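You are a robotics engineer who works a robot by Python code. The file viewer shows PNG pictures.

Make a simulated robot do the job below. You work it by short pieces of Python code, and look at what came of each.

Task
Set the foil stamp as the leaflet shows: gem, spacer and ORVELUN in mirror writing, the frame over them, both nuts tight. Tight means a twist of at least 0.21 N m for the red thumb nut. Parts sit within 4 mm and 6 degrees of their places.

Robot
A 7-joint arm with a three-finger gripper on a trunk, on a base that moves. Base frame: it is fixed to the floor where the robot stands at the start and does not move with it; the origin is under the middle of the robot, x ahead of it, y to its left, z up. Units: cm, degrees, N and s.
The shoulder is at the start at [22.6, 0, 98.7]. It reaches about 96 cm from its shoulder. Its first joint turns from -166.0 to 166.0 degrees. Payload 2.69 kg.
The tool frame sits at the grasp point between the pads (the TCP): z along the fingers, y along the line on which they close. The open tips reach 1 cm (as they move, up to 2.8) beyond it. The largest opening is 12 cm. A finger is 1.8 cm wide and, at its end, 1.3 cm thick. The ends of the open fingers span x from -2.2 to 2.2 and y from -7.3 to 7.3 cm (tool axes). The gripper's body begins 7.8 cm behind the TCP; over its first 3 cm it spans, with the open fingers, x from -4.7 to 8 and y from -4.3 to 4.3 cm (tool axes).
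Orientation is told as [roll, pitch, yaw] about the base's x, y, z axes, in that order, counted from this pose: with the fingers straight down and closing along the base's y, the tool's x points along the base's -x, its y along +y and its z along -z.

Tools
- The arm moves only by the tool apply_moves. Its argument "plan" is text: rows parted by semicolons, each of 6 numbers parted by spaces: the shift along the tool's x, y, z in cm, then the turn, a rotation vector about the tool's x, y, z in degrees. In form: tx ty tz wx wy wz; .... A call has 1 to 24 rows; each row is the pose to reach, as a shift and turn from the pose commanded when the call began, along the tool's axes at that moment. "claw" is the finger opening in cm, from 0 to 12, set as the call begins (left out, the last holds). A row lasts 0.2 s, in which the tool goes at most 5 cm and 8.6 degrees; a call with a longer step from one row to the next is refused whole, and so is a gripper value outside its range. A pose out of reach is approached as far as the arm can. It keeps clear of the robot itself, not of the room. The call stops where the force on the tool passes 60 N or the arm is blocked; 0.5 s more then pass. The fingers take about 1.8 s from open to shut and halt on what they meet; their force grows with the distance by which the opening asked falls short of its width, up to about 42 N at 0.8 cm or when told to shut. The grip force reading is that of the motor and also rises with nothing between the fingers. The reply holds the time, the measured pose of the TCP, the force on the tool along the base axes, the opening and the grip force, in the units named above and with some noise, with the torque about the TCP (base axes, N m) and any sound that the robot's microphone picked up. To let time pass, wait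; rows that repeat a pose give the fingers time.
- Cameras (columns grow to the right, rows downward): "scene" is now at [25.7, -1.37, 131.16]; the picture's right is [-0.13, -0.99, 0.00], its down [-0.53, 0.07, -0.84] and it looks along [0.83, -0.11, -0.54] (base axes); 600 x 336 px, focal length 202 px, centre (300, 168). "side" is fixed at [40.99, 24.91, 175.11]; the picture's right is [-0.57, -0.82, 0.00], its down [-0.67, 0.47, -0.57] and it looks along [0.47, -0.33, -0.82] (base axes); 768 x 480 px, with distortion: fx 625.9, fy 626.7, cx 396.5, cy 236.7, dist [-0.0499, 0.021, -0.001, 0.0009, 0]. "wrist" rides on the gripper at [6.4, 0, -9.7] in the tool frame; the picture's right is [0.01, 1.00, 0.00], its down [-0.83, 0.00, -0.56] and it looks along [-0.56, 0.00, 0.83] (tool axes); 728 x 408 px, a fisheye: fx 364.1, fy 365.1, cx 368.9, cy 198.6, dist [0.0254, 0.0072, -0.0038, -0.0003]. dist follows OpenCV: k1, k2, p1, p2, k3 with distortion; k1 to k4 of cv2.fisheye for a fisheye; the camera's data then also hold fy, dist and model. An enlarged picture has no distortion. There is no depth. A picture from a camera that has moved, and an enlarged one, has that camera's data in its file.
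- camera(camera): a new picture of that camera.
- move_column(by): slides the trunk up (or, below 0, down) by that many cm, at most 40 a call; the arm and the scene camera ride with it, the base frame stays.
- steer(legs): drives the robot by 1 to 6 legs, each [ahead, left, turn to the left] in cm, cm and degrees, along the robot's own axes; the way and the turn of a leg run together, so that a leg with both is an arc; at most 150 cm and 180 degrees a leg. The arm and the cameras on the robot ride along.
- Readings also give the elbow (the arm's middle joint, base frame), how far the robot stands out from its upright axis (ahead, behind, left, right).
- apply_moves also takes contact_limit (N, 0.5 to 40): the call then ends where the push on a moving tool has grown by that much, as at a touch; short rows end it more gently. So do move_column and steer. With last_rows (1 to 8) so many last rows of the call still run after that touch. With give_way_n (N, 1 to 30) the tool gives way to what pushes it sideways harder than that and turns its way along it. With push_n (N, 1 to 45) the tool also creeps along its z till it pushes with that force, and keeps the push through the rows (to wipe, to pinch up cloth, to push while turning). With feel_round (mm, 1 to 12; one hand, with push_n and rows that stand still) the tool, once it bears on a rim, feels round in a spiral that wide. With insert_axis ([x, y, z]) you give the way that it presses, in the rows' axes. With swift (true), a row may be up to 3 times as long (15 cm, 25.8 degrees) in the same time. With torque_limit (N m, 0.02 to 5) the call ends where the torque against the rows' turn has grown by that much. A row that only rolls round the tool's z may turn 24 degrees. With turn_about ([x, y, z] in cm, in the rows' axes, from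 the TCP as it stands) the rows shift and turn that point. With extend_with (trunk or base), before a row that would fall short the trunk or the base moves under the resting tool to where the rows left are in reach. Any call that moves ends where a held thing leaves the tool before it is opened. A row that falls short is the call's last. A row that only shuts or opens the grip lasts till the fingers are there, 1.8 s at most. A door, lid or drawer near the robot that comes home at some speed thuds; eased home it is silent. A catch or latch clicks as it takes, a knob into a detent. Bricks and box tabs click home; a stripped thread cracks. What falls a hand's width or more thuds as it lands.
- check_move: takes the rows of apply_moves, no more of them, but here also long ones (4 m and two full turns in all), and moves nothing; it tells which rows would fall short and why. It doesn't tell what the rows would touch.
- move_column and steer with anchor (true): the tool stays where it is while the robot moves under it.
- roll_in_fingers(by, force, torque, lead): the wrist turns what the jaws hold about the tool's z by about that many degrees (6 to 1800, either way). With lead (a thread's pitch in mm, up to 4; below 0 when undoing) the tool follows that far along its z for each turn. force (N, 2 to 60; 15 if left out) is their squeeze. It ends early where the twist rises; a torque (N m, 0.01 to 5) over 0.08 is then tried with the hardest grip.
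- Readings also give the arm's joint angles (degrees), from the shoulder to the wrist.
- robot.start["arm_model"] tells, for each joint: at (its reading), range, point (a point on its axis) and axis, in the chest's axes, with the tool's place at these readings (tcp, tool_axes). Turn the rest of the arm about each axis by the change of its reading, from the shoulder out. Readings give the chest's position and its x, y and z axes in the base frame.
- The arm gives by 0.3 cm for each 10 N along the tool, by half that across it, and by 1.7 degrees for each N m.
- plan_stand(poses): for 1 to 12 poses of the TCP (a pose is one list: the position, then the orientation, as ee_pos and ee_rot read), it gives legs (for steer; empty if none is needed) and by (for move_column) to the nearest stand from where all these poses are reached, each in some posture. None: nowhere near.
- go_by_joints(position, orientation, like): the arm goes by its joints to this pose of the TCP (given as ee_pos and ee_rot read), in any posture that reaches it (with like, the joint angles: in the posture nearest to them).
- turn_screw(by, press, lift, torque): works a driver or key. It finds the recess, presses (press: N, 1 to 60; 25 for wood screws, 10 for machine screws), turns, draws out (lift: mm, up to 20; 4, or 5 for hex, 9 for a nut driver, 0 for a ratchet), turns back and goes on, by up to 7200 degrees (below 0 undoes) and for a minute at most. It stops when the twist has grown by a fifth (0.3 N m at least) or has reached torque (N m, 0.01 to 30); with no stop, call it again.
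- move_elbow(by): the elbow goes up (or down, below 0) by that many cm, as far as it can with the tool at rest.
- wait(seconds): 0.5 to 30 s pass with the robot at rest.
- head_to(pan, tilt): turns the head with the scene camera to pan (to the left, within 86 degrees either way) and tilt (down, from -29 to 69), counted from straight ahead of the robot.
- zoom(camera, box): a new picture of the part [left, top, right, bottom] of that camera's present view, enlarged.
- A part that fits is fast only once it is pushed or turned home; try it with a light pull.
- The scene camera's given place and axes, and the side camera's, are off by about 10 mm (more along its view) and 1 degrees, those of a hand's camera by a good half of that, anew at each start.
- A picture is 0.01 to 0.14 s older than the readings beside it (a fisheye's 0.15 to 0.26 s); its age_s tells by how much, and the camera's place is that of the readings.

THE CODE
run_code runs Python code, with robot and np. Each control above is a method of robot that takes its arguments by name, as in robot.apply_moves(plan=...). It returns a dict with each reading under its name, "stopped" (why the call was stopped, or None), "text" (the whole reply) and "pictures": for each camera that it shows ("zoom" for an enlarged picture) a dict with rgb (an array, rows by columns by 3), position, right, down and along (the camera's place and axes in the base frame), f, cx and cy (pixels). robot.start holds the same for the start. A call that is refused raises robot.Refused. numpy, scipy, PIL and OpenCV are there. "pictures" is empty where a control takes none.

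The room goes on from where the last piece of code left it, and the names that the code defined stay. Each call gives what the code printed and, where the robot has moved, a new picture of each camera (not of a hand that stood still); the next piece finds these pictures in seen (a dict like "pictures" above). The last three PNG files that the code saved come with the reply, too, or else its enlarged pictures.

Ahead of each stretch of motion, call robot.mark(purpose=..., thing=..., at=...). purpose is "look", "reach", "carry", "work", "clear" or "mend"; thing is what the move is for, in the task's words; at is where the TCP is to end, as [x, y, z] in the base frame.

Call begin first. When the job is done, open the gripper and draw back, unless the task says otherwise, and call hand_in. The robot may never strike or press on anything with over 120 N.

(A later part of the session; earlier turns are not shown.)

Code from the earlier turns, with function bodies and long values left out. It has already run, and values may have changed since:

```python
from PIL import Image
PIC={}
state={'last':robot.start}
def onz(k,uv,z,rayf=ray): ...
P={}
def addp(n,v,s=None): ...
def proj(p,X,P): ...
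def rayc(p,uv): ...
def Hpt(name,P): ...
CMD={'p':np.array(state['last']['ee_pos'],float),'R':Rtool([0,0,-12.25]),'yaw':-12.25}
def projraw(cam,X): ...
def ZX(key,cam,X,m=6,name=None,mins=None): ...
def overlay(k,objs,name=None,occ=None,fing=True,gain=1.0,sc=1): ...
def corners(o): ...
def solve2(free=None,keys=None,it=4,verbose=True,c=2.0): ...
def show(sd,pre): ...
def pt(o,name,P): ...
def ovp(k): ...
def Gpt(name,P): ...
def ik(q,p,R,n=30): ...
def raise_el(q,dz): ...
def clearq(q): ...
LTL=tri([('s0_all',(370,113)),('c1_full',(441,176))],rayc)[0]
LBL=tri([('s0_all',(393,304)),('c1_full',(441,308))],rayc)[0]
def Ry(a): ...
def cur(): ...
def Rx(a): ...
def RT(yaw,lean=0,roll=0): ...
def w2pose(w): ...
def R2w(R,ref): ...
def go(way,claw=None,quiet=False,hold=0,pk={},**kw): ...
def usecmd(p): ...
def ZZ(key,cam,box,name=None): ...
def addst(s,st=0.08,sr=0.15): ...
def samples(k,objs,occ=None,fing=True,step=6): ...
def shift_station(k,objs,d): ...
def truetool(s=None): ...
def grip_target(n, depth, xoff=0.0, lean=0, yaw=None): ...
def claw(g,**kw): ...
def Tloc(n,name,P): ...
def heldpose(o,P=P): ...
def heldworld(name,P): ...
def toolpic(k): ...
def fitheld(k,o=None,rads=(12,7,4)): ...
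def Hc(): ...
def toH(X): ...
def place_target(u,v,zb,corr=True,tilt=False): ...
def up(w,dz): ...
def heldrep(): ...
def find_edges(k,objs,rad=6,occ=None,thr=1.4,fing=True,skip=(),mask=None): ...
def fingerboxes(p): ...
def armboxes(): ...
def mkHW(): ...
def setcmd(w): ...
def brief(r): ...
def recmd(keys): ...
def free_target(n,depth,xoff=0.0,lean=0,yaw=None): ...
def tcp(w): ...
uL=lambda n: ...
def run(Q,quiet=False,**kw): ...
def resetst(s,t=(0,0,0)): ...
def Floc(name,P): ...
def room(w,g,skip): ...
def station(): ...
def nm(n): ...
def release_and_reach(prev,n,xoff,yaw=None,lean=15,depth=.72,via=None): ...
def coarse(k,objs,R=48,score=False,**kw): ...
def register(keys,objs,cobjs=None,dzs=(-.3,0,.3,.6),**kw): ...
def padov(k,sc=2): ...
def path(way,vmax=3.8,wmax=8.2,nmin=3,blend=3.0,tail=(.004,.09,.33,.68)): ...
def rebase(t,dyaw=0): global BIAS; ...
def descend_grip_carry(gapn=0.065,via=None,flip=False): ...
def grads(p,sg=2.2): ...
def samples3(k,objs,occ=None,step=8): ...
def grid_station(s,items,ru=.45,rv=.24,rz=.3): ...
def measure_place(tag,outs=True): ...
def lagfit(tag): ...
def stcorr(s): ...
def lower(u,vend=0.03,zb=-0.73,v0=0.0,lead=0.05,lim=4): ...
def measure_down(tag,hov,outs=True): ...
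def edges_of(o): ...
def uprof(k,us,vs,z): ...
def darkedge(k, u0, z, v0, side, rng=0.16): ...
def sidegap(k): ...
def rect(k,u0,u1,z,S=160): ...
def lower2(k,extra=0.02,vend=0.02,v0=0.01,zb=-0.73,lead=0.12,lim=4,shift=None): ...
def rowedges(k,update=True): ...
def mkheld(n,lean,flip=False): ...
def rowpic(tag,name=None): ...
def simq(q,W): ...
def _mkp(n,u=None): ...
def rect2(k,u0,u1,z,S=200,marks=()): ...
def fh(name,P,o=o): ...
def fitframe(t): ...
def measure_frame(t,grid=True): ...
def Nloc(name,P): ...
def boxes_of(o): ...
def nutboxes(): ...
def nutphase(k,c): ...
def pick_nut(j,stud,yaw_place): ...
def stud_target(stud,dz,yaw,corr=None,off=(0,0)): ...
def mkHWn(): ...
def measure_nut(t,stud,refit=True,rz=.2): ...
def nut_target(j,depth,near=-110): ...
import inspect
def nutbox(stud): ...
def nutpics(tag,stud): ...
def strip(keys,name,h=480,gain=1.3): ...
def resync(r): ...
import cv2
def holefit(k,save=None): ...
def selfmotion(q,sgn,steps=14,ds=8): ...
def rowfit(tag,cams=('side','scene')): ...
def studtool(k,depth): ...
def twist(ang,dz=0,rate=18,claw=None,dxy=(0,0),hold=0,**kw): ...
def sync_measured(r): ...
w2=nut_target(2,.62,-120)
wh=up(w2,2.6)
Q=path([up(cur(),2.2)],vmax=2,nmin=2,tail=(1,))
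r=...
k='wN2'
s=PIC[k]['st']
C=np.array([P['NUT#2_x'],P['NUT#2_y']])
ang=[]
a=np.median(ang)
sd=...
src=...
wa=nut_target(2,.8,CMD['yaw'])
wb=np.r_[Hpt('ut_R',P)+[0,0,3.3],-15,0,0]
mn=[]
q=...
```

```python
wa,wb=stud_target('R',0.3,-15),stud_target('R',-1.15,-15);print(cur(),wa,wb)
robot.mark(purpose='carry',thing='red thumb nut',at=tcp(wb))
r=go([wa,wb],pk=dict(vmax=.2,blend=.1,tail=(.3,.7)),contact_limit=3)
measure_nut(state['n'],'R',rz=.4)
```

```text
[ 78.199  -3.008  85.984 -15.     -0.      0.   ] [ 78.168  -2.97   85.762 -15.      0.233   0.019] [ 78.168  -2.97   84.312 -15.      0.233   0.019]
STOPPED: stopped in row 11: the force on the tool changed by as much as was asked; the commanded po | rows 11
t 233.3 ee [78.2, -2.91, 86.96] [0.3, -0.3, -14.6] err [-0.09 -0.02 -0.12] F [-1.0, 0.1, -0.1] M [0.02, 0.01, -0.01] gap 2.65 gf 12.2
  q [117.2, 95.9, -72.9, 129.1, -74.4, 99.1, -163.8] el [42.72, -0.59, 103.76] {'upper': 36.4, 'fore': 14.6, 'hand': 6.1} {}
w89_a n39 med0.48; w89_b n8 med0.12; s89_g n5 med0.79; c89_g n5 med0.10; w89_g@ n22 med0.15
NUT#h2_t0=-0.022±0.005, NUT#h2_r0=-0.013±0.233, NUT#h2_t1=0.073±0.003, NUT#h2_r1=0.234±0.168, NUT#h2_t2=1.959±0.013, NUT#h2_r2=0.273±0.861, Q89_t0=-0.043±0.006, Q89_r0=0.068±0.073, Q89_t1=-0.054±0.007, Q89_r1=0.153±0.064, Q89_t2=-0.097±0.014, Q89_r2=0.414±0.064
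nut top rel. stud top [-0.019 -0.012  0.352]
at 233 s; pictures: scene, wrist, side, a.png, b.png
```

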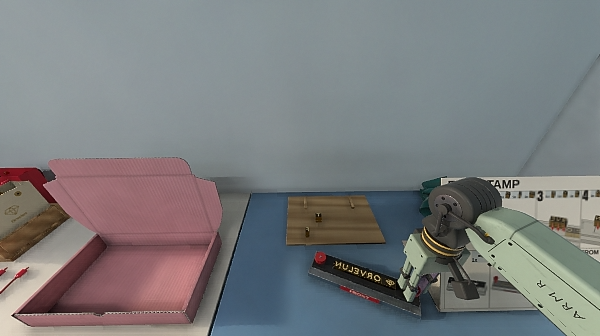

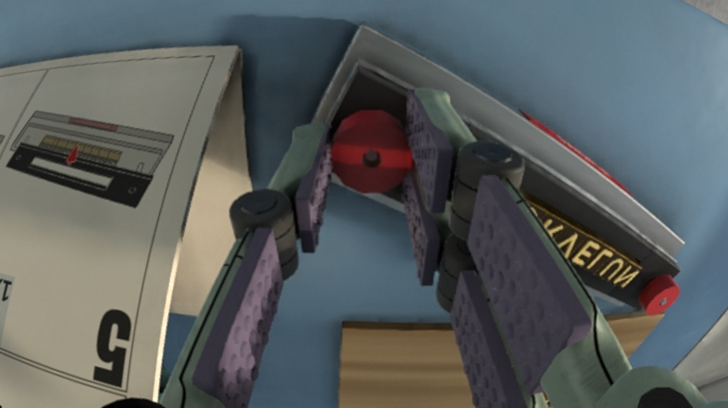

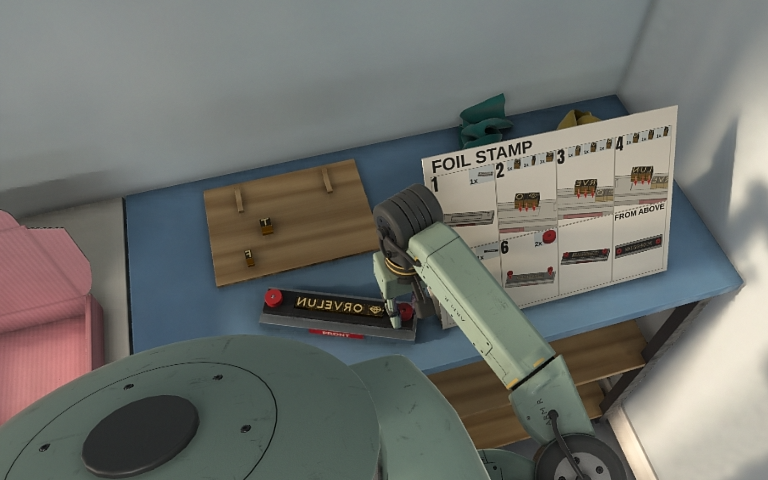

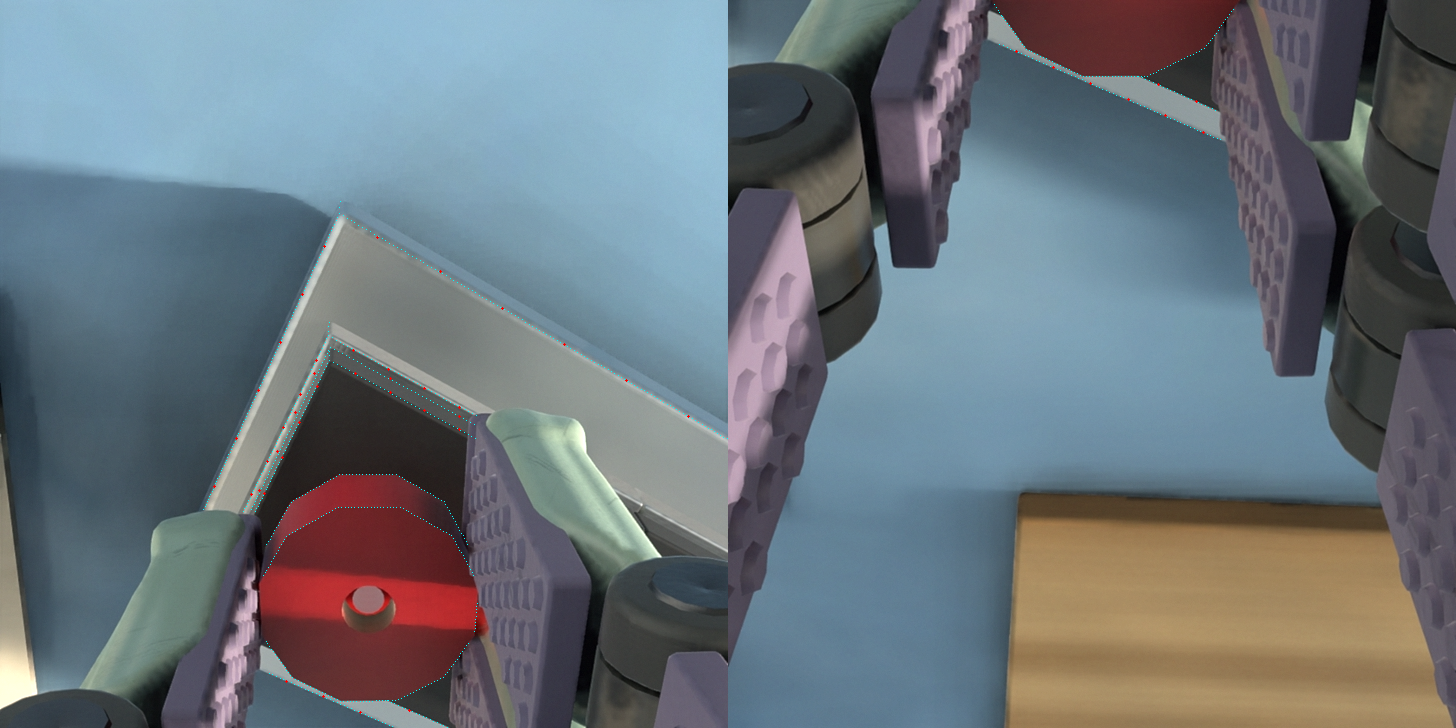

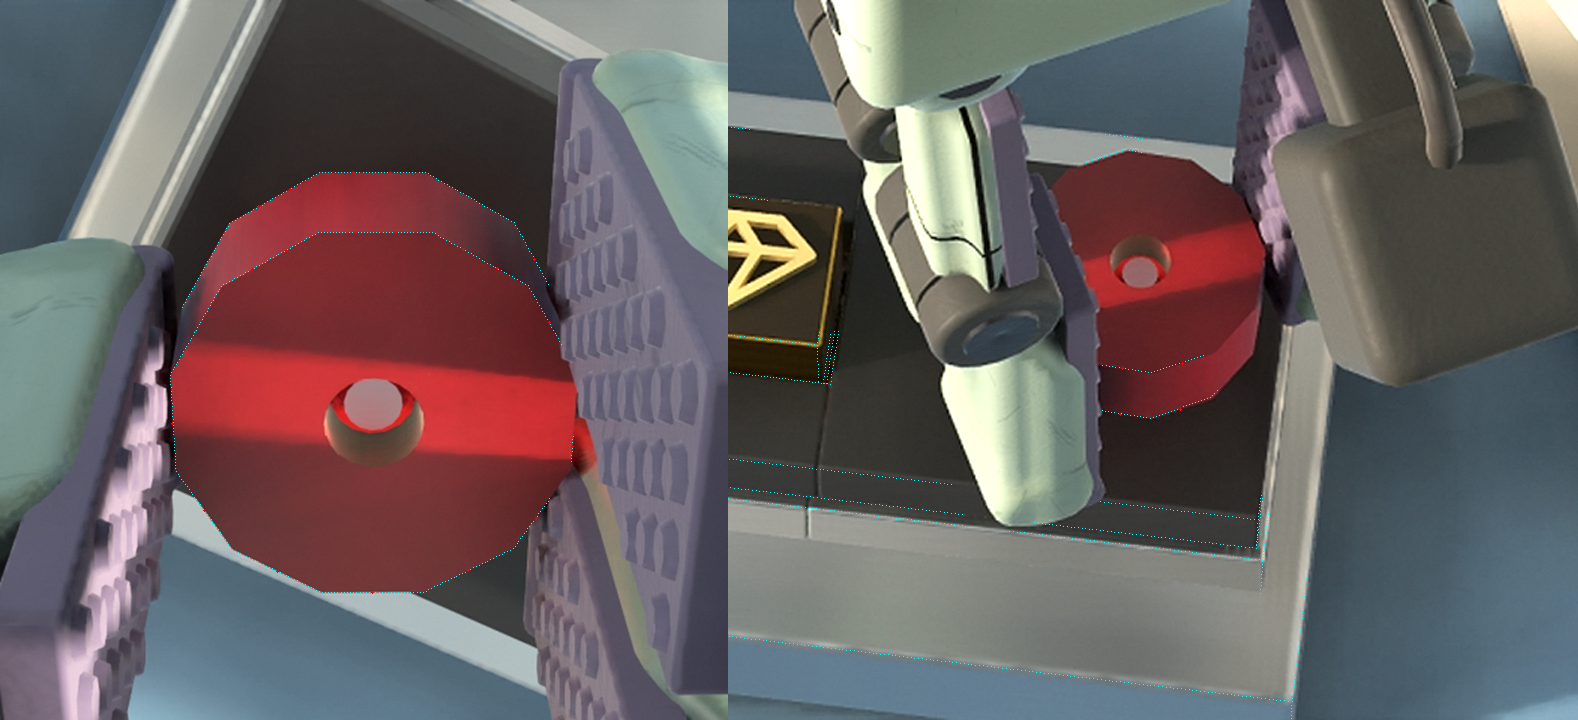

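```python
from PIL import ImageDraw
E=np.linspace(LBL,LTL,26);ims=[]
for cam in('wrist','side'):
    im=Image.fromarray(robot.camera(camera=cam)['pictures'][cam]['rgb']);d=ImageDraw.Draw(im)
    for u,v in projraw(cam,E[:14] if cam=='wrist' else E): d.ellipse([u-2,v-2,u+2,v+2],fill=(255,0,255))
    ims.append(np.array(im)[:408])
Image.fromarray(np.hstack(ims)).save('a.png')
c=Hpt('ut_R',P)
for e in E[::2]: print(round(e[2]-86.96,1),round(np.hypot(*(e-c)[:2]),1),round(np.degrees(np.arctan2(*(e-c)[1::-1]))),end=' | ')
print(robot.check_move(plan='0 0 0 0 0 85; 0 0 0 0 0 170')['text'])
```

```text
-6.1 6.2 -132 | -4.1 5.9 -121 | -2.1 5.8 -109 | -0.1 5.9 -97 | 1.9 6.3 -86 | 4.0 6.9 -77 | 6.0 7.6 -69 | 8.0 8.4 -63 | 10.0 9.4 -57 | 12.0 10.4 -53 | 14.0 11.4 -50 | 16.0 12.5 -47 | 18.0 13.6 -45 | every row is in reach
at 233 s; pictures: scene, wrist, side, a.png
```

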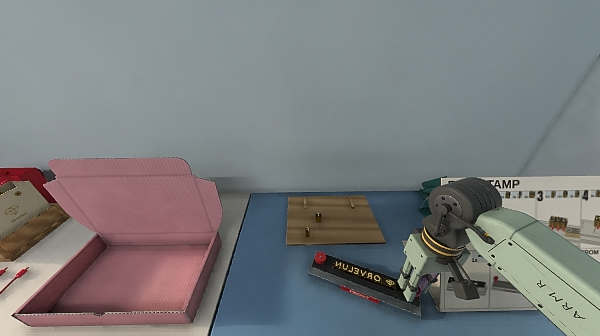

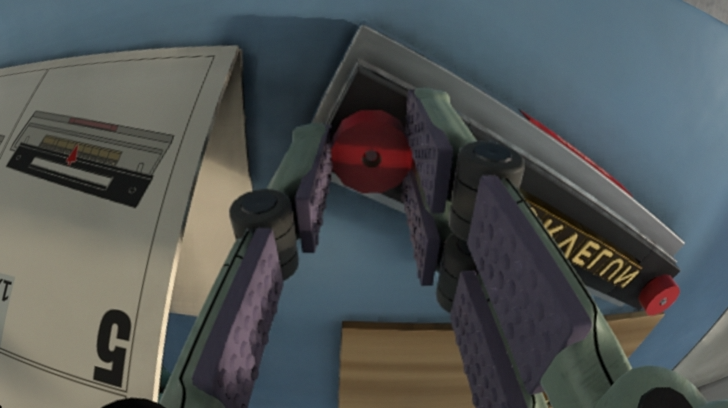

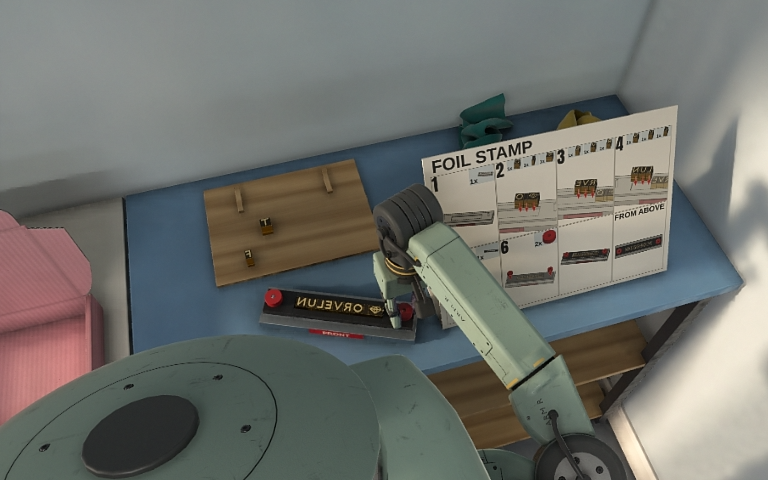

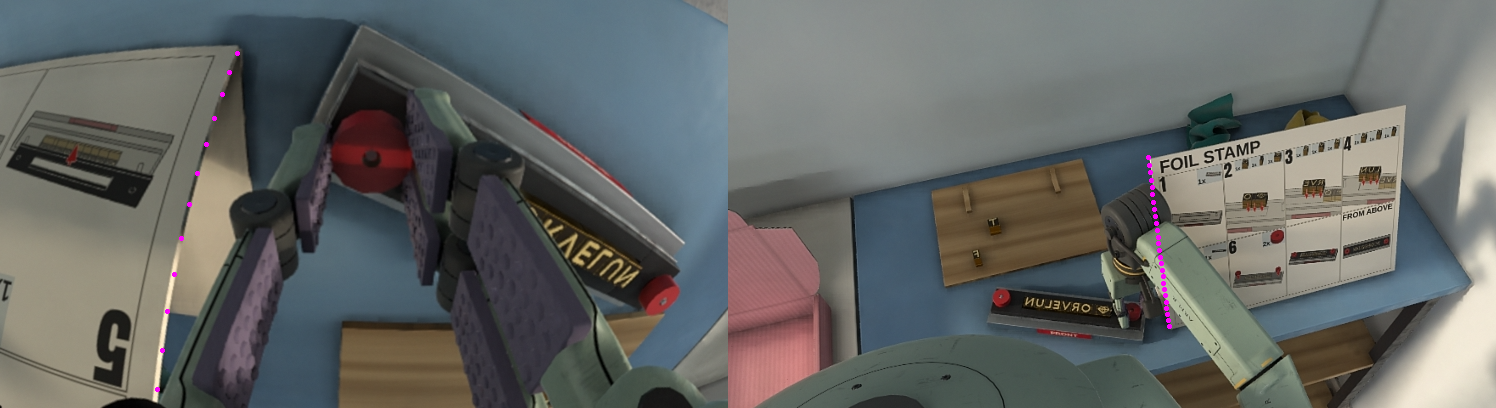

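```python
kR0=nutpics('R0','R');ZZ('leaf0','side',[410,95,690,335])
robot.mark(purpose='work',thing='red thumb nut',at=[78.2,-2.9,86.9])
r=twist(170,.045,rate=15,dxy=(-.02,.06),torque_limit=.12)
kR1=nutpics('R1','R');strip(kR1,'a.png',h=400);print(r['text'])
```

```text
t 236.2 ee [78.29, -2.8, 87.03] [0.0, 0.1, 175.3] F [-1.1, 3.5, 0.1] M [0.24, 0.02, 0.01] gap 2.65 gf 11.9 el 110.78 {}
t: 236.2
ee_pos: [78.29, -2.8, 87.03]
ee_rot: [0.0, 0.1, 175.3]
contact_force: [-1.1, 3.5, 0.1]
moment: [0.24, 0.02, 0.01]
finger_gap: 2.65
finger_force: 11.9
joint angles: [120.3, 107.9, -78.1, 129.3, -68.8, 87.4, 2.7]
elbow: [42.29, 1.9, 110.78]
joints allow a turn about the tool's z of: [0.0, -180.0]
trunk travel left (down, up): [-56.8, 4.5]
robot x, y, heading: [40.41, 33.96, -12.4]
stands out: [53.2, 30.6, 30.6, 38.0]
chest position: [53.14, 31.27, 99.14]
chest axes: [[0.9768, -0.214, 0.0001], [0.214, 0.9768, -0.0002], [-0.0001, 0.0002, 1.0]]
head pan, tilt: [-7.7, 32.6]
at 236 s; pictures: scene, wrist, side, a.png
```

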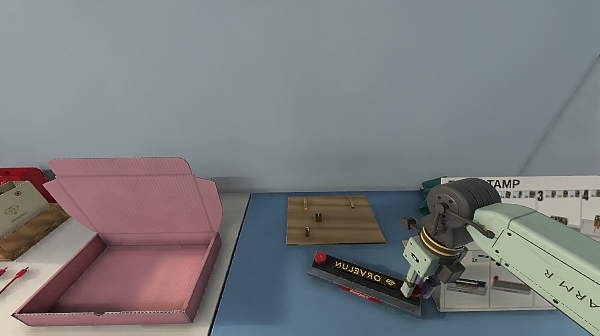

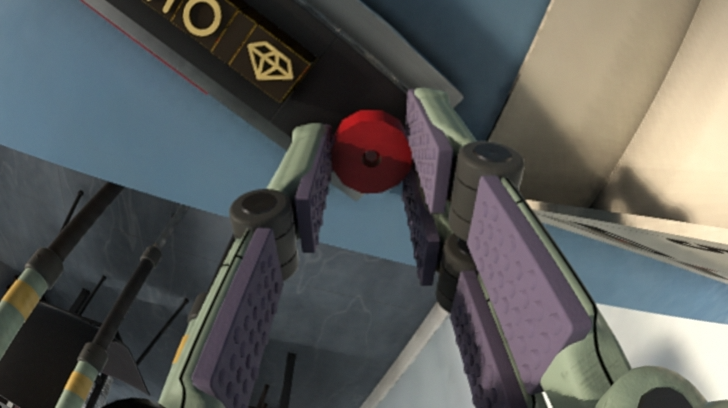

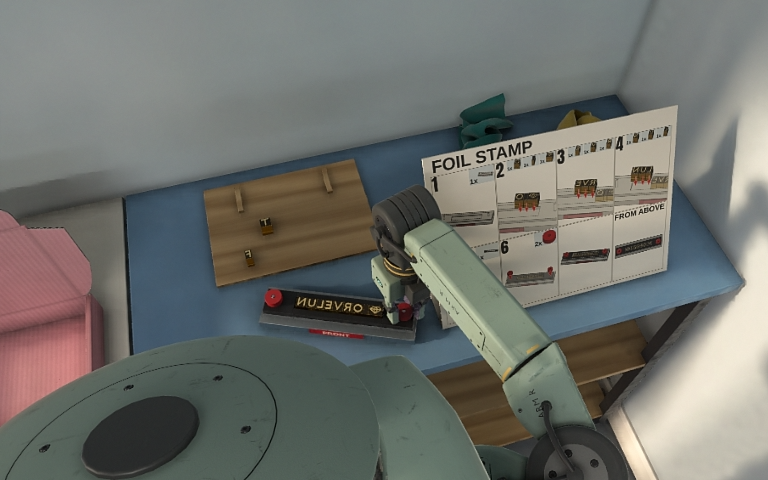

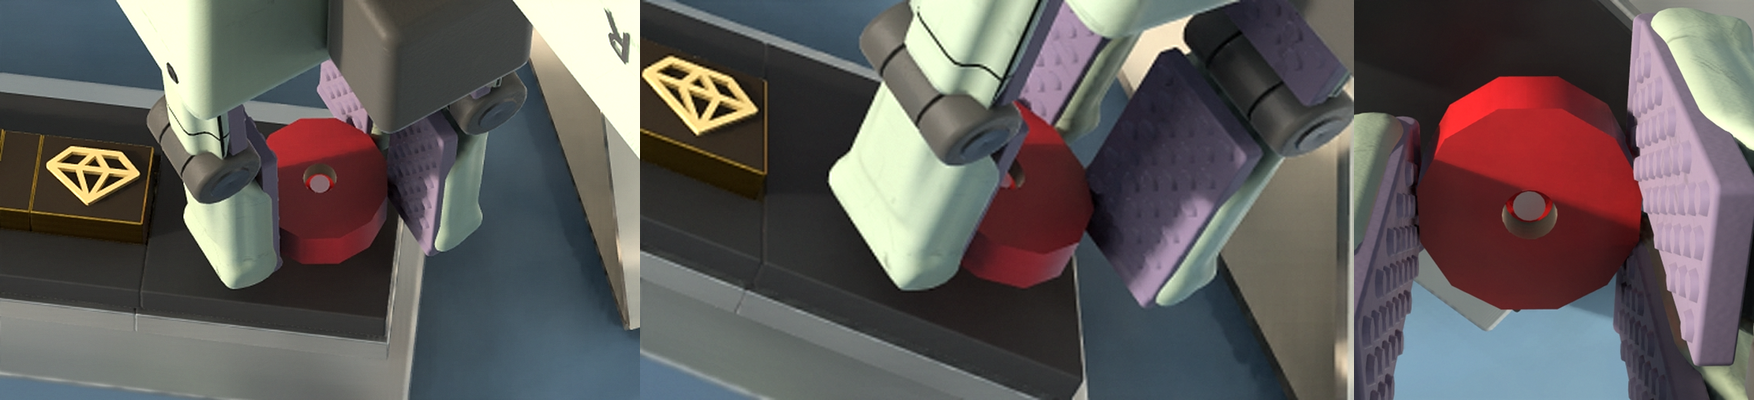

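```python
ZZ('leaf1','side',[410,95,690,335])
def shiftof(a,b,sl):
    A=cv2.cvtColor(PIC[a]['rgb'][sl],cv2.COLOR_RGB2GRAY).astype(np.float32);B=cv2.cvtColor(PIC[b]['rgb'][sl],cv2.COLOR_RGB2GRAY).astype(np.float32)
    return cv2.phaseCorrelate(A,B,cv2.createHanningWindow(A.shape[::-1],cv2.CV_32F))
print(shiftof('leaf0','leaf1',np.s_[40:280,380:640]))
def studcrop(k,stud='R',r=40):
    u,v=proj(PIC[k],Hpt('ut_'+stud,P)[None]+[0,0,.12],P)[0];u,v=int(u),int(v)
    return np.array(Image.fromarray(np.clip(PIC[k]['rgb'][v-r:v+r,u-r:u+r]*1.5,0,255).astype(np.uint8)).resize((480,480),Image.BICUBIC))
Image.fromarray(np.hstack([studcrop('side_R0'),studcrop('side_R1')])).save('a.png')
Image.fromarray(np.hstack([studcrop('wrist_R0',r=80),studcrop('wrist_R1',r=80)])).save('b.png')
```

```text
((-0.00047424903198134416, -1.1933537066965982e-05), 0.9993479822888787)
at 236 s; pictures: a.png, b.png
```

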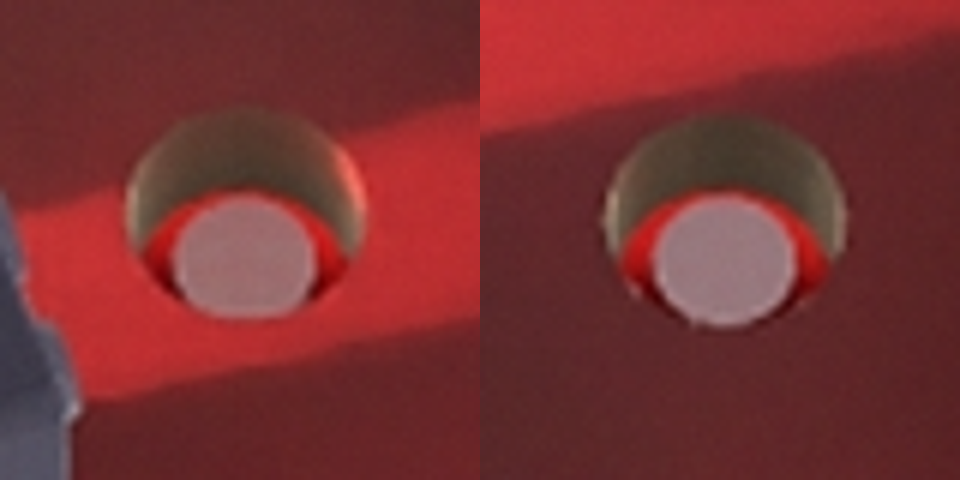

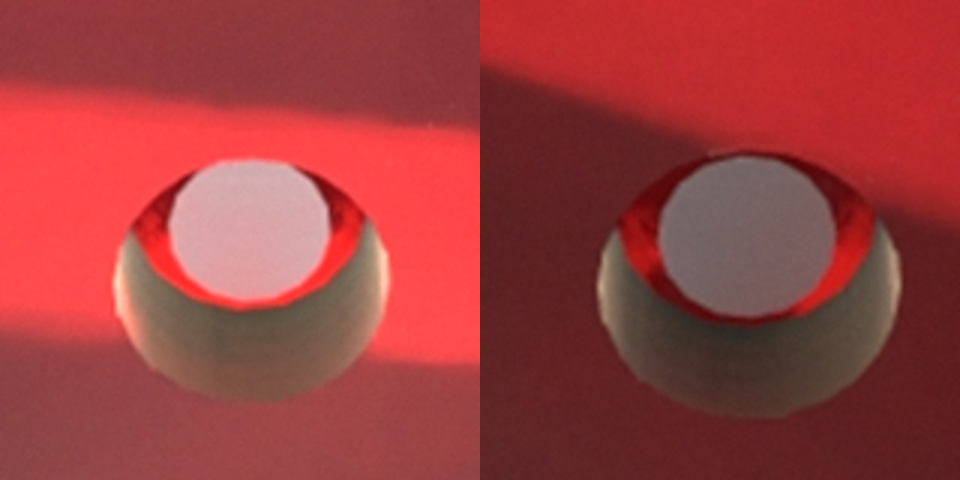

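```python
robot.mark(purpose='work',thing='red thumb nut',at=[78.2,-2.9,86.9])
tot=170
for i in range(3):
    r=twist(-170,0,rate=22,claw=3.4,dxy=(-.013,-.029) if i==0 else (0,0))
    if r['stopped']: break
    r=twist(170,.012,rate=16,claw=2.4,torque_limit=.1)
    if r['stopped'] or abs(r['moment'][2])>.08 or np.linalg.norm(r['contact_force'])>8: break
    tot+=170
kR2=nutpics('R2','R');strip(kR2,'a.png',h=400);print(tot,cur())
Image.fromarray(np.hstack([studcrop('side_R1'),studcrop('side_R2')])).save('b.png')
```

```text
t 239.3 ee [78.37, -2.83, 87.08] [0.2, -0.3, -14.6] F [0.5, 0.2, 0.0] M [0.01, 0.02, 0.01] gap 3.32 gf 0.0 el 102.35 {}
t 242.5 ee [78.18, -2.68, 86.94] [-0.2, 0.3, 175.4] F [-0.2, 1.3, -0.1] M [0.11, 0.02, 0.07] gap 2.62 gf 8.4 el 109.39 {}
t 245.1 ee [78.33, -2.81, 87.12] [-0.1, -0.3, -14.4] F [0.0, -0.8, 0.4] M [0.0, 0.01, 0.01] gap 3.41 gf 0.2 el 103.4 {}
t 248.4 ee [78.28, -2.77, 87.03] [0.0, 0.0, 175.1] F [-3.5, 0.2, 0.5] M [0.04, 0.14, 0.09] gap 2.59 gf 7.2 el 110.54 {}
340 [  78.192   -2.888   84.243 -185.      -0.226   -0.059]
at 248 s; pictures: scene, wrist, side, a.png, b.png
```

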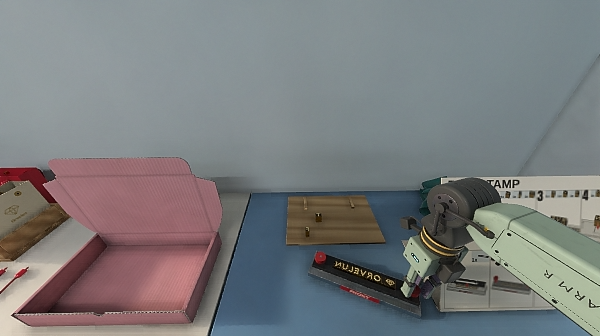

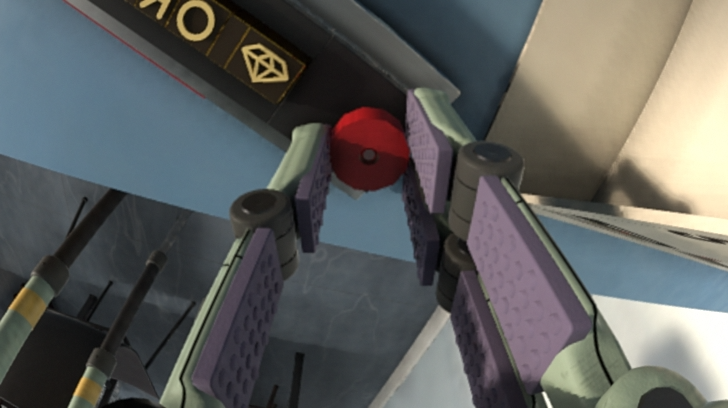

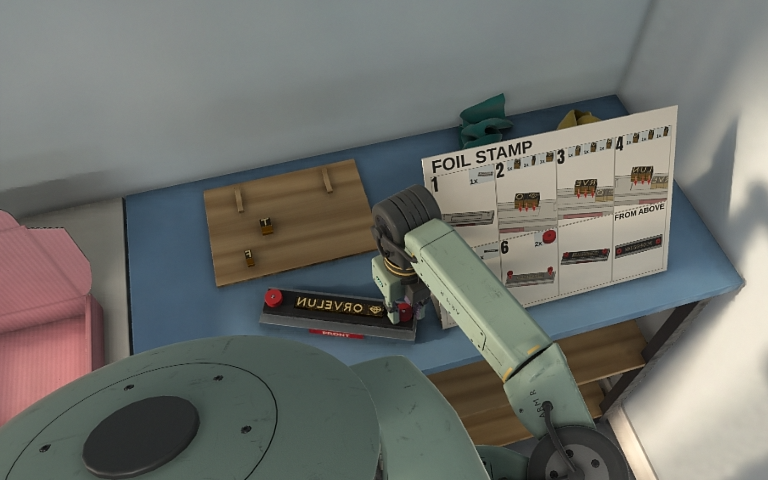

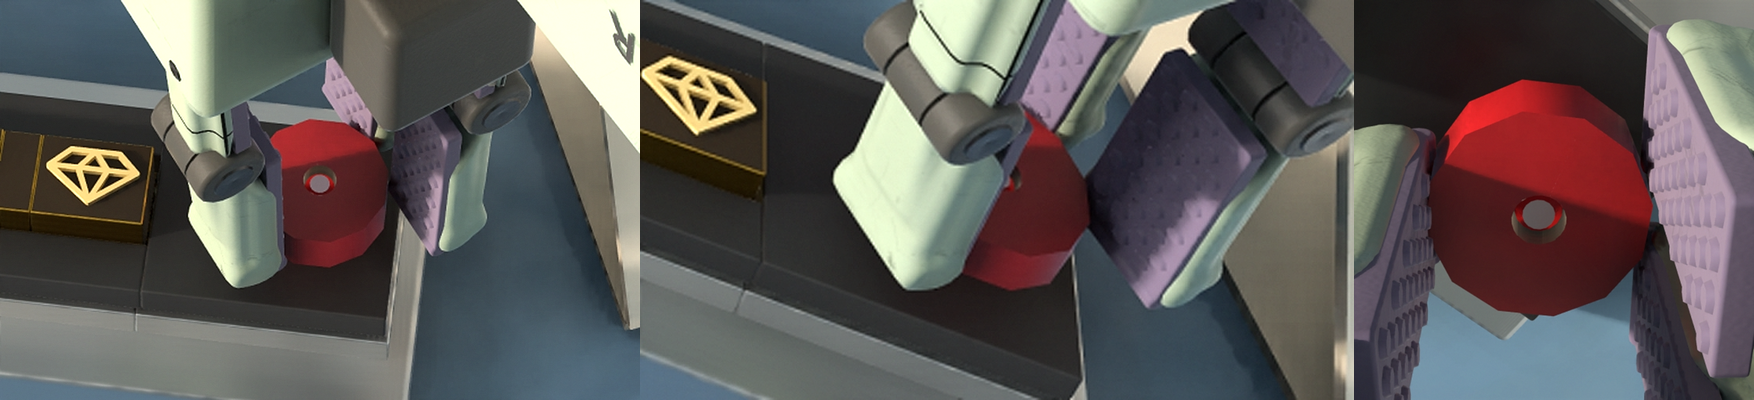

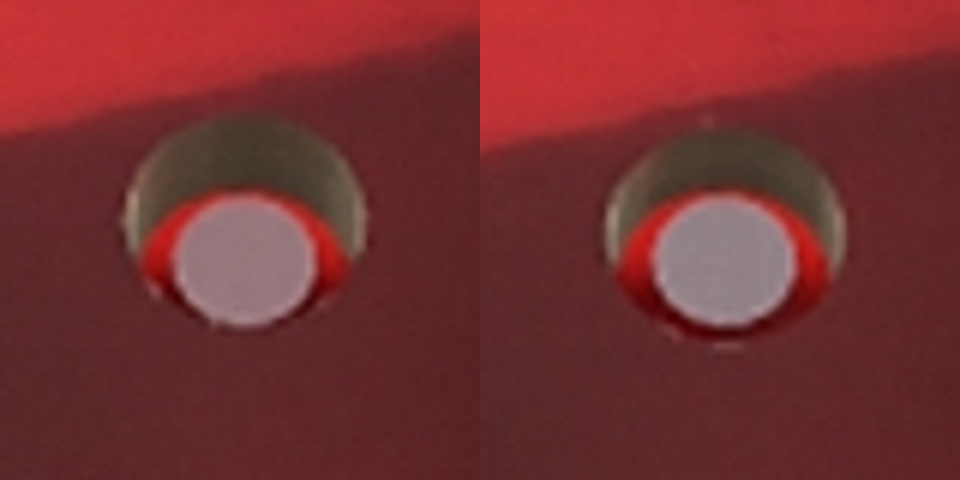

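```python
robot.mark(purpose='work',thing='red thumb nut',at=[78.2,-2.8,86.9])
tot=510
for i in range(3):
    r=twist(-170,0,rate=22,claw=3.35,dxy=(-.03,0) if i==0 else (0,0))
    if r['stopped']: break
    r=twist(170,.04,rate=16,claw=2.35,torque_limit=.14)
    if r['stopped']: break
    tot+=170
    if abs(r['moment'][2])>.12 or np.linalg.norm(r['contact_force'])>8: break
kR3=nutpics('R3','R');strip(kR3,'a.png',h=400);print(tot,cur())
Image.fromarray(np.hstack([studcrop('side_R2'),studcrop('side_R3'),studcrop('side_L6','L')])).save('b.png')
```

```text
t 251.2 ee [78.3, -2.81, 87.05] [0.1, -0.4, -14.7] F [-1.1, 0.3, -0.8] M [-0.02, 0.02, 0.01] gap 3.36 gf 0.1 el 102.6 {}
t 254.5 ee [78.3, -2.72, 87.0] [-0.1, 0.4, 175.5] F [-1.8, 3.1, 1.0] M [0.0, 0.07, 0.03] gap 2.62 gf 10.9 el 109.23 {}
t 257.6 ee [78.28, -2.8, 87.03] [-0.1, -0.3, -14.3] F [0.3, 0.2, 0.2] M [0.02, 0.03, -0.01] gap 3.36 gf 0.0 el 103.84 {}
t 260.9 ee [78.26, -2.77, 86.96] [0.0, 0.2, 175.3] F [-0.3, 3.0, 0.5] M [-0.1, 0.04, 0.01] gap 2.65 gf 11.6 el 110.23 {}
t 263.6 ee [78.26, -2.89, 86.93] [-0.2, -0.4, -14.4] F [0.4, 0.2, -0.6] M [0.01, 0.0, 0.02] gap 3.39 gf 0.0 el 102.19 {}
t 266.8 ee [78.35, -2.82, 86.9] [-0.1, 0.2, 175.2] F [0.0, 1.9, 0.2] M [-0.05, 0.01, 0.03] gap 2.64 gf 11.6 el 110.03 {}
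1020 [  78.163   -2.885   84.123 -185.      -0.226   -0.059]
at 267 s; pictures: scene, wrist, side, a.png, b.png
```

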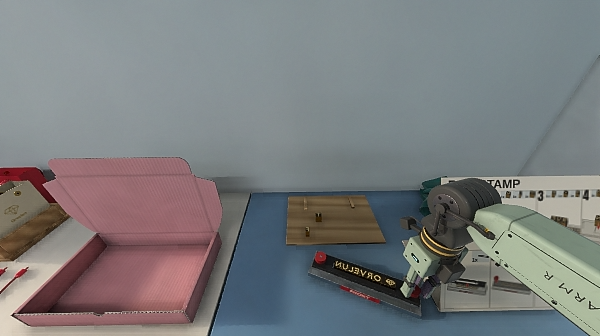

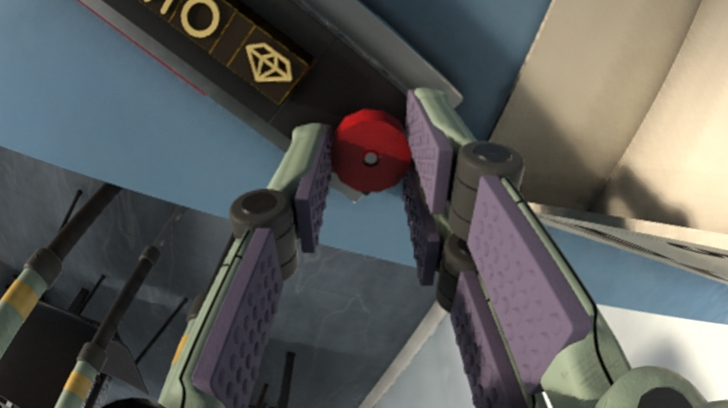

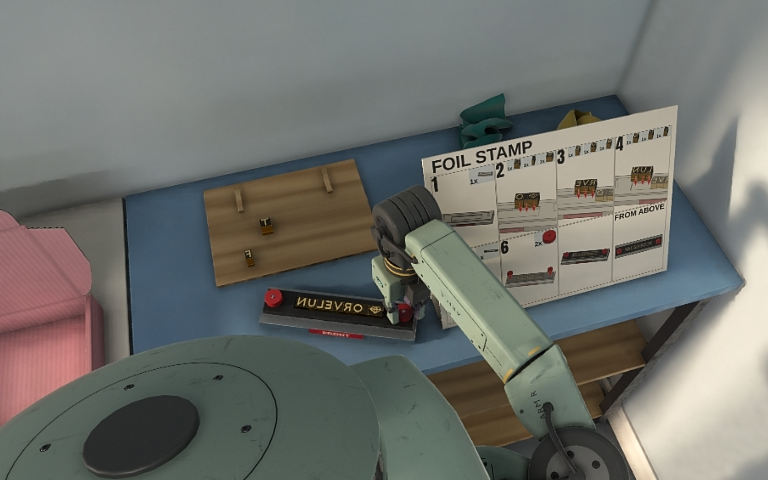

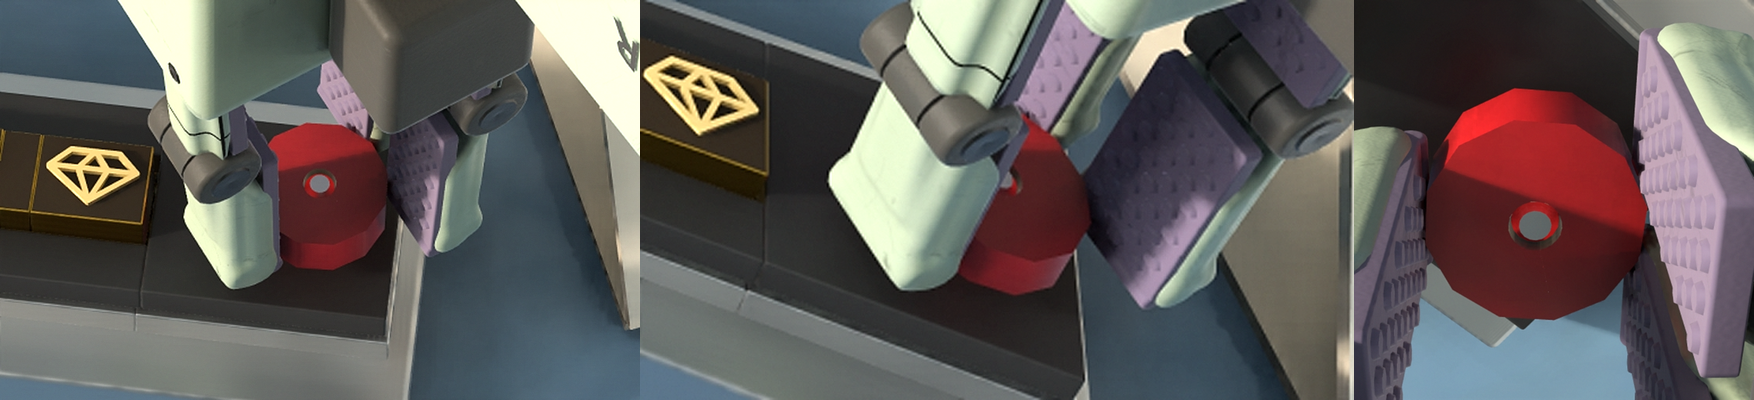

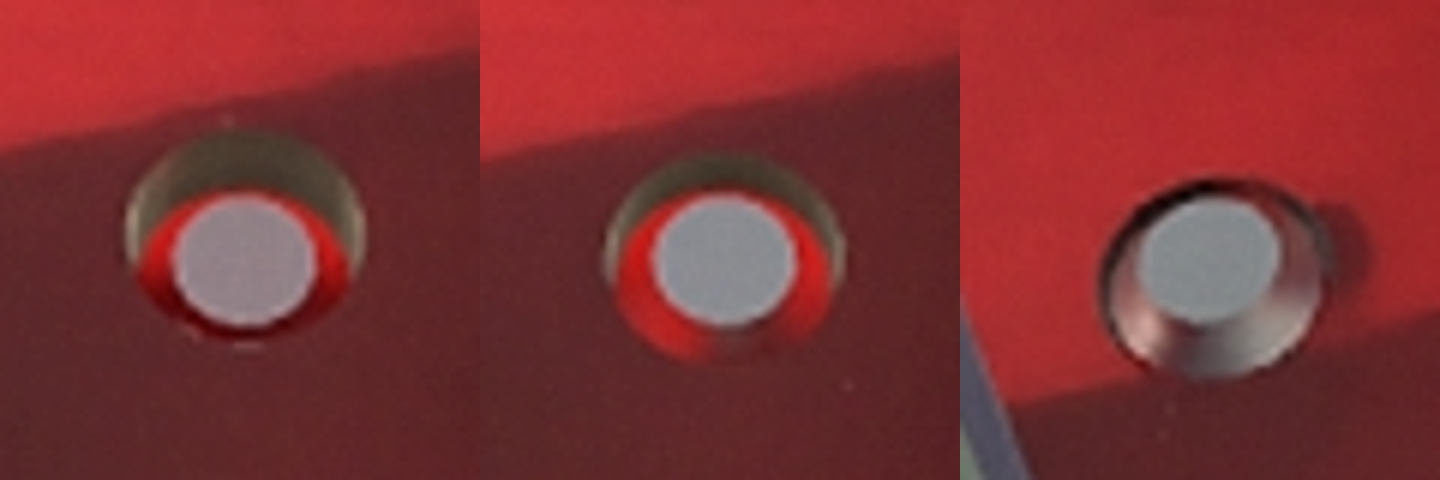

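```python
robot.mark(purpose='work',thing='red thumb nut',at=[78.3,-2.8,86.8])
for i in range(3):
    r=twist(-170,0,rate=22,claw=3.35,dxy=(0,-.02) if i==0 else (0,0))
    if r['stopped']: break
    r=twist(170,.025 if i<2 else .045,rate=16 if i<2 else 9,claw=2.35,torque_limit=.12)
    if r['stopped']: sync_measured(r);break
    tot+=170
    if abs(r['moment'][2])>.12 or np.linalg.norm(r['contact_force'])>8: break
kR4=nutpics('R4','R');strip(kR4,'a.png',h=400);print(tot,cur());print(r['text'])
Image.fromarray(np.hstack([studcrop('side_R3'),studcrop('side_R4'),studcrop('side_L6','L')])).save('b.png')
```

```text
t 269.4 ee [78.34, -2.82, 86.89] [-0.3, -0.4, -14.6] F [-0.8, -0.7, -0.9] M [-0.02, 0.03, -0.01] gap 3.37 gf 0.1 el 102.09 {}
t 272.6 ee [78.27, -2.82, 86.93] [0.2, 0.2, 175.2] F [0.3, -0.8, -0.3] M [-0.02, -0.01, 0.02] gap 2.61 gf 11.4 el 110.76 {}
t 275.2 ee [78.28, -2.85, 86.97] [-0.1, -0.3, -14.4] F [-1.3, 0.1, 0.7] M [-0.02, 0.01, 0.02] gap 3.34 gf 0.0 el 102.3 {}
t 278.4 ee [78.28, -2.77, 86.92] [0.2, 0.0, 175.3] F [-0.8, 0.3, 0.0] M [0.04, 0.02, -0.01] gap 2.63 gf 11.7 el 109.61 {}
t 281.1 ee [78.28, -2.84, 86.91] [-0.2, -0.3, -14.3] F [0.9, -0.1, 0.7] M [0.01, 0.0, -0.01] gap 3.37 gf 0.1 el 103.37 {}
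STOPPED stopped in row 13: the torque grew by the amount asked; the commanded pose is now the measured one after 94.3
t 284.6 ee [78.23, -2.8, 86.88] [0.0, 0.1, -108.6] F [-0.8, -0.9, -0.2] M [-0.08, -0.03, 0.05] gap 2.62 gf 11.8 el 110.31 {}
1360 [  78.232   -2.795   84.08  -108.6     -0.1      0.   ]
t: 284.6
ee_pos: [78.23, -2.8, 86.88]
ee_rot: [0.0, 0.1, -108.6]
contact_force: [-0.8, -0.9, -0.2]
moment: [-0.08, -0.03, 0.05]
finger_gap: 2.62
finger_force: 11.8
joint angles: [120.1, 107.1, -78.1, 129.3, -69.2, 88.1, -73.2]
elbow: [42.51, 1.7, 110.31]
joints allow a turn about the tool's z of: [0.0, -100.0]
trunk travel left (down, up): [-56.8, 4.6]
robot x, y, heading: [40.41, 33.96, -12.4]
stands out: [48.9, 30.6, 30.6, 38.2]
chest position: [53.01, 31.28, 99.02]
chest axes: [[0.9768, -0.214, 0.0001], [0.214, 0.9768, 0.0001], [-0.0001, -0.0001, 1.0]]
head pan, tilt: [-7.7, 32.6]
stopped in row 13: the torque grew by the amount asked; the commanded pose is now the measured one
at 285 s; pictures: scene, wrist, side, a.png, b.png
```

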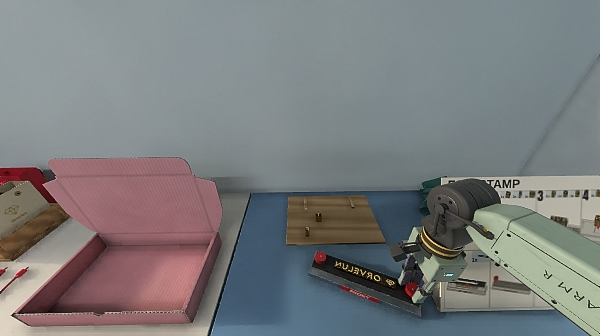

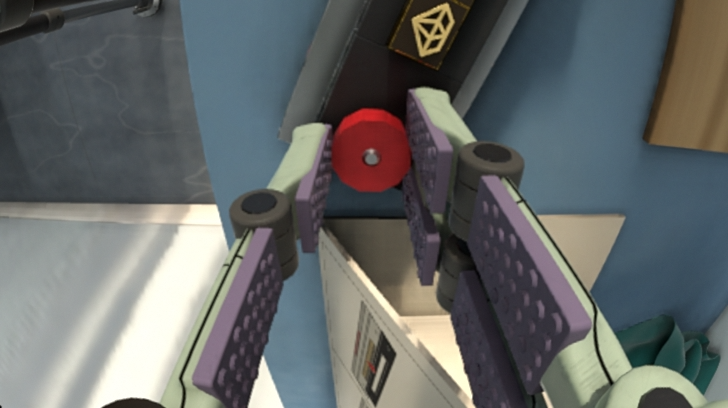

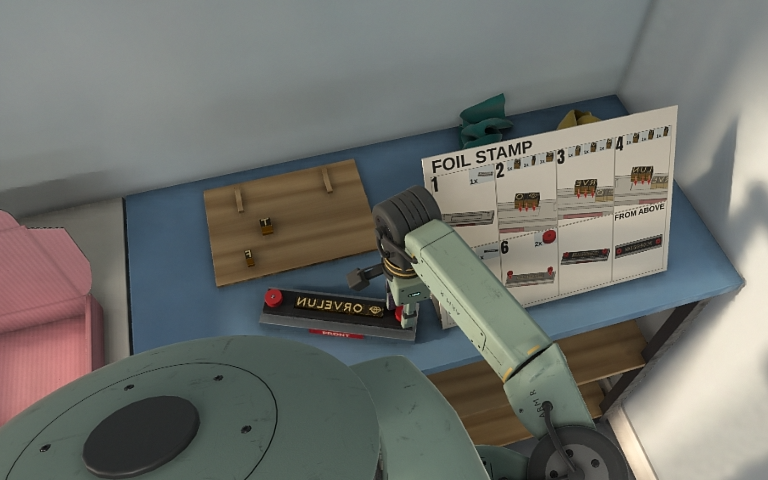

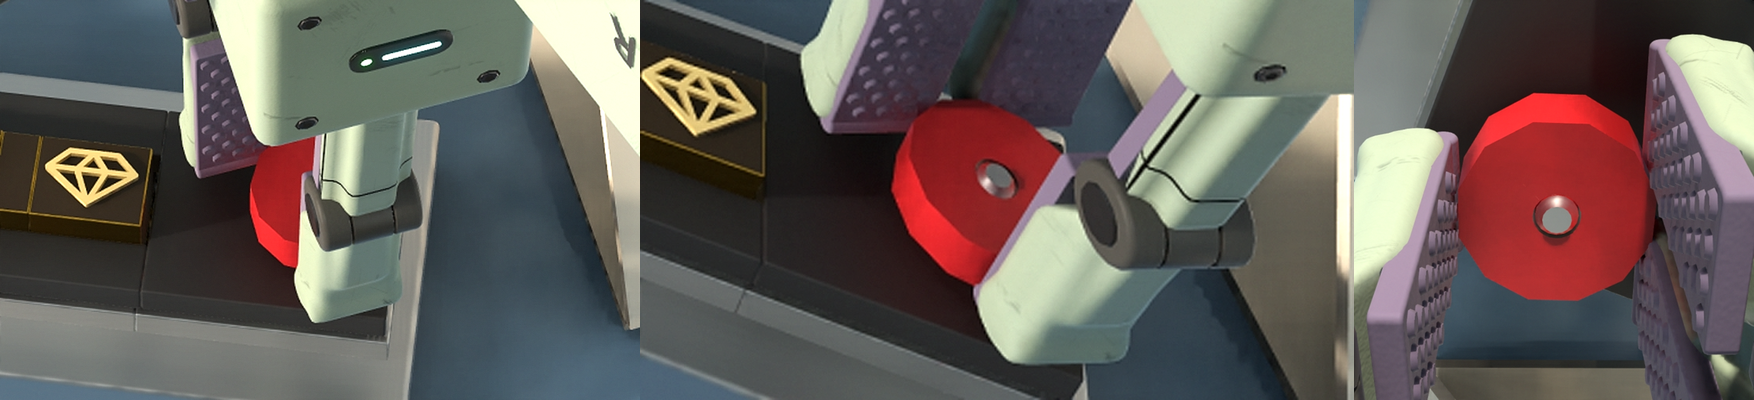

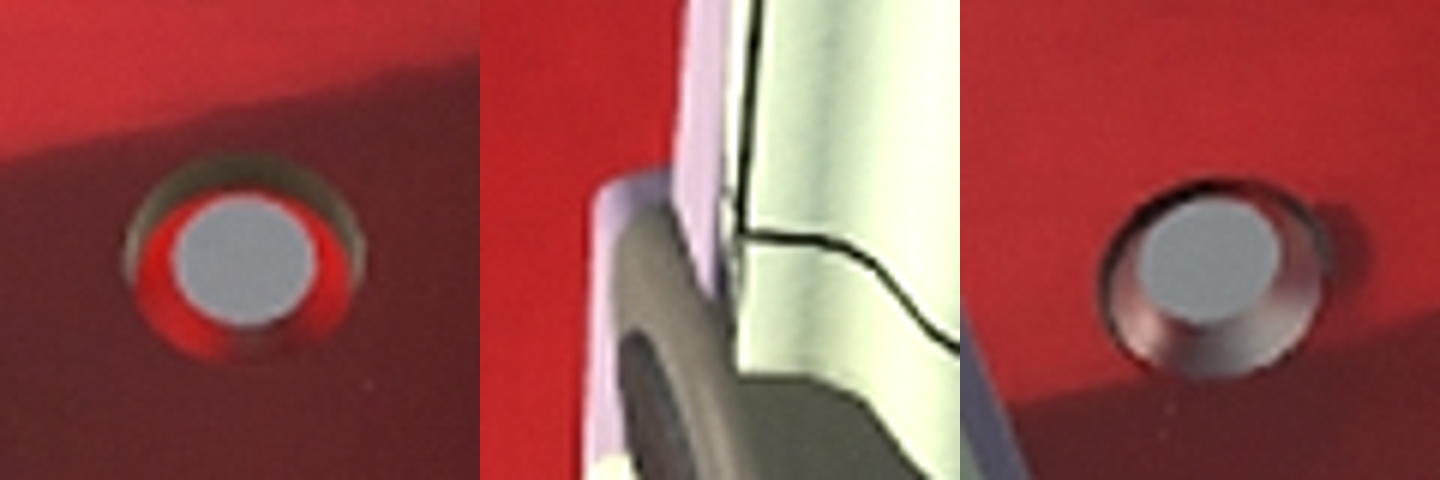

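```python
robot.mark(purpose='work',thing='red thumb nut',at=[78.2,-2.8,86.9])
r=twist(15,.004,rate=3,claw=1.9,torque_limit=.5)
for i in range(3):
    m=r['moment'][2]
    if r['stopped'] or m>=.32: break
    r=twist(float(np.clip((.39-m)/.021,2,12)),.002,rate=2.5,torque_limit=.5)
kR5=nutpics('R5','R');strip(kR5,'a.png',h=400);print(cur());print(r['text'])
```

```text
t 286.4 ee [78.24, -2.79, 86.88] [-0.1, 0.0, -123.0] F [0.1, 0.5, -0.3] M [0.05, -0.01, 0.29] gap 2.62 gf 31.2 el 109.33 {}
t 287.0 ee [78.24, -2.78, 86.88] [-0.2, 0.1, -127.7] F [0.3, 1.5, -0.5] M [0.0, 0.02, 0.32] gap 2.62 gf 31.4 el 110.0 {}
[  78.232   -2.795   84.074 -128.362   -0.094    0.034]
t: 287.0
ee_pos: [78.24, -2.78, 86.88]
ee_rot: [-0.2, 0.1, -127.7]
contact_force: [0.3, 1.5, -0.5]
moment: [0.0, 0.02, 0.32]
finger_gap: 2.62
finger_force: 31.4
joint angles: [119.8, 106.1, -77.7, 129.3, -69.7, 89.1, -53.7]
elbow: [42.17, 1.5, 110.0]
joints allow a turn about the tool's z of: [10.0, -120.0]
trunk travel left (down, up): [-56.8, 4.6]
robot x, y, heading: [40.41, 33.96, -12.4]
stands out: [49.4, 30.6, 30.6, 38.3]
chest position: [53.01, 31.28, 99.04]
chest axes: [[0.9768, -0.214, 0.0], [0.214, 0.9768, 0.0], [0.0, 0.0, 1.0]]
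head pan, tilt: [-7.7, 32.6]
at 287 s; pictures: scene, wrist, side, a.png
```

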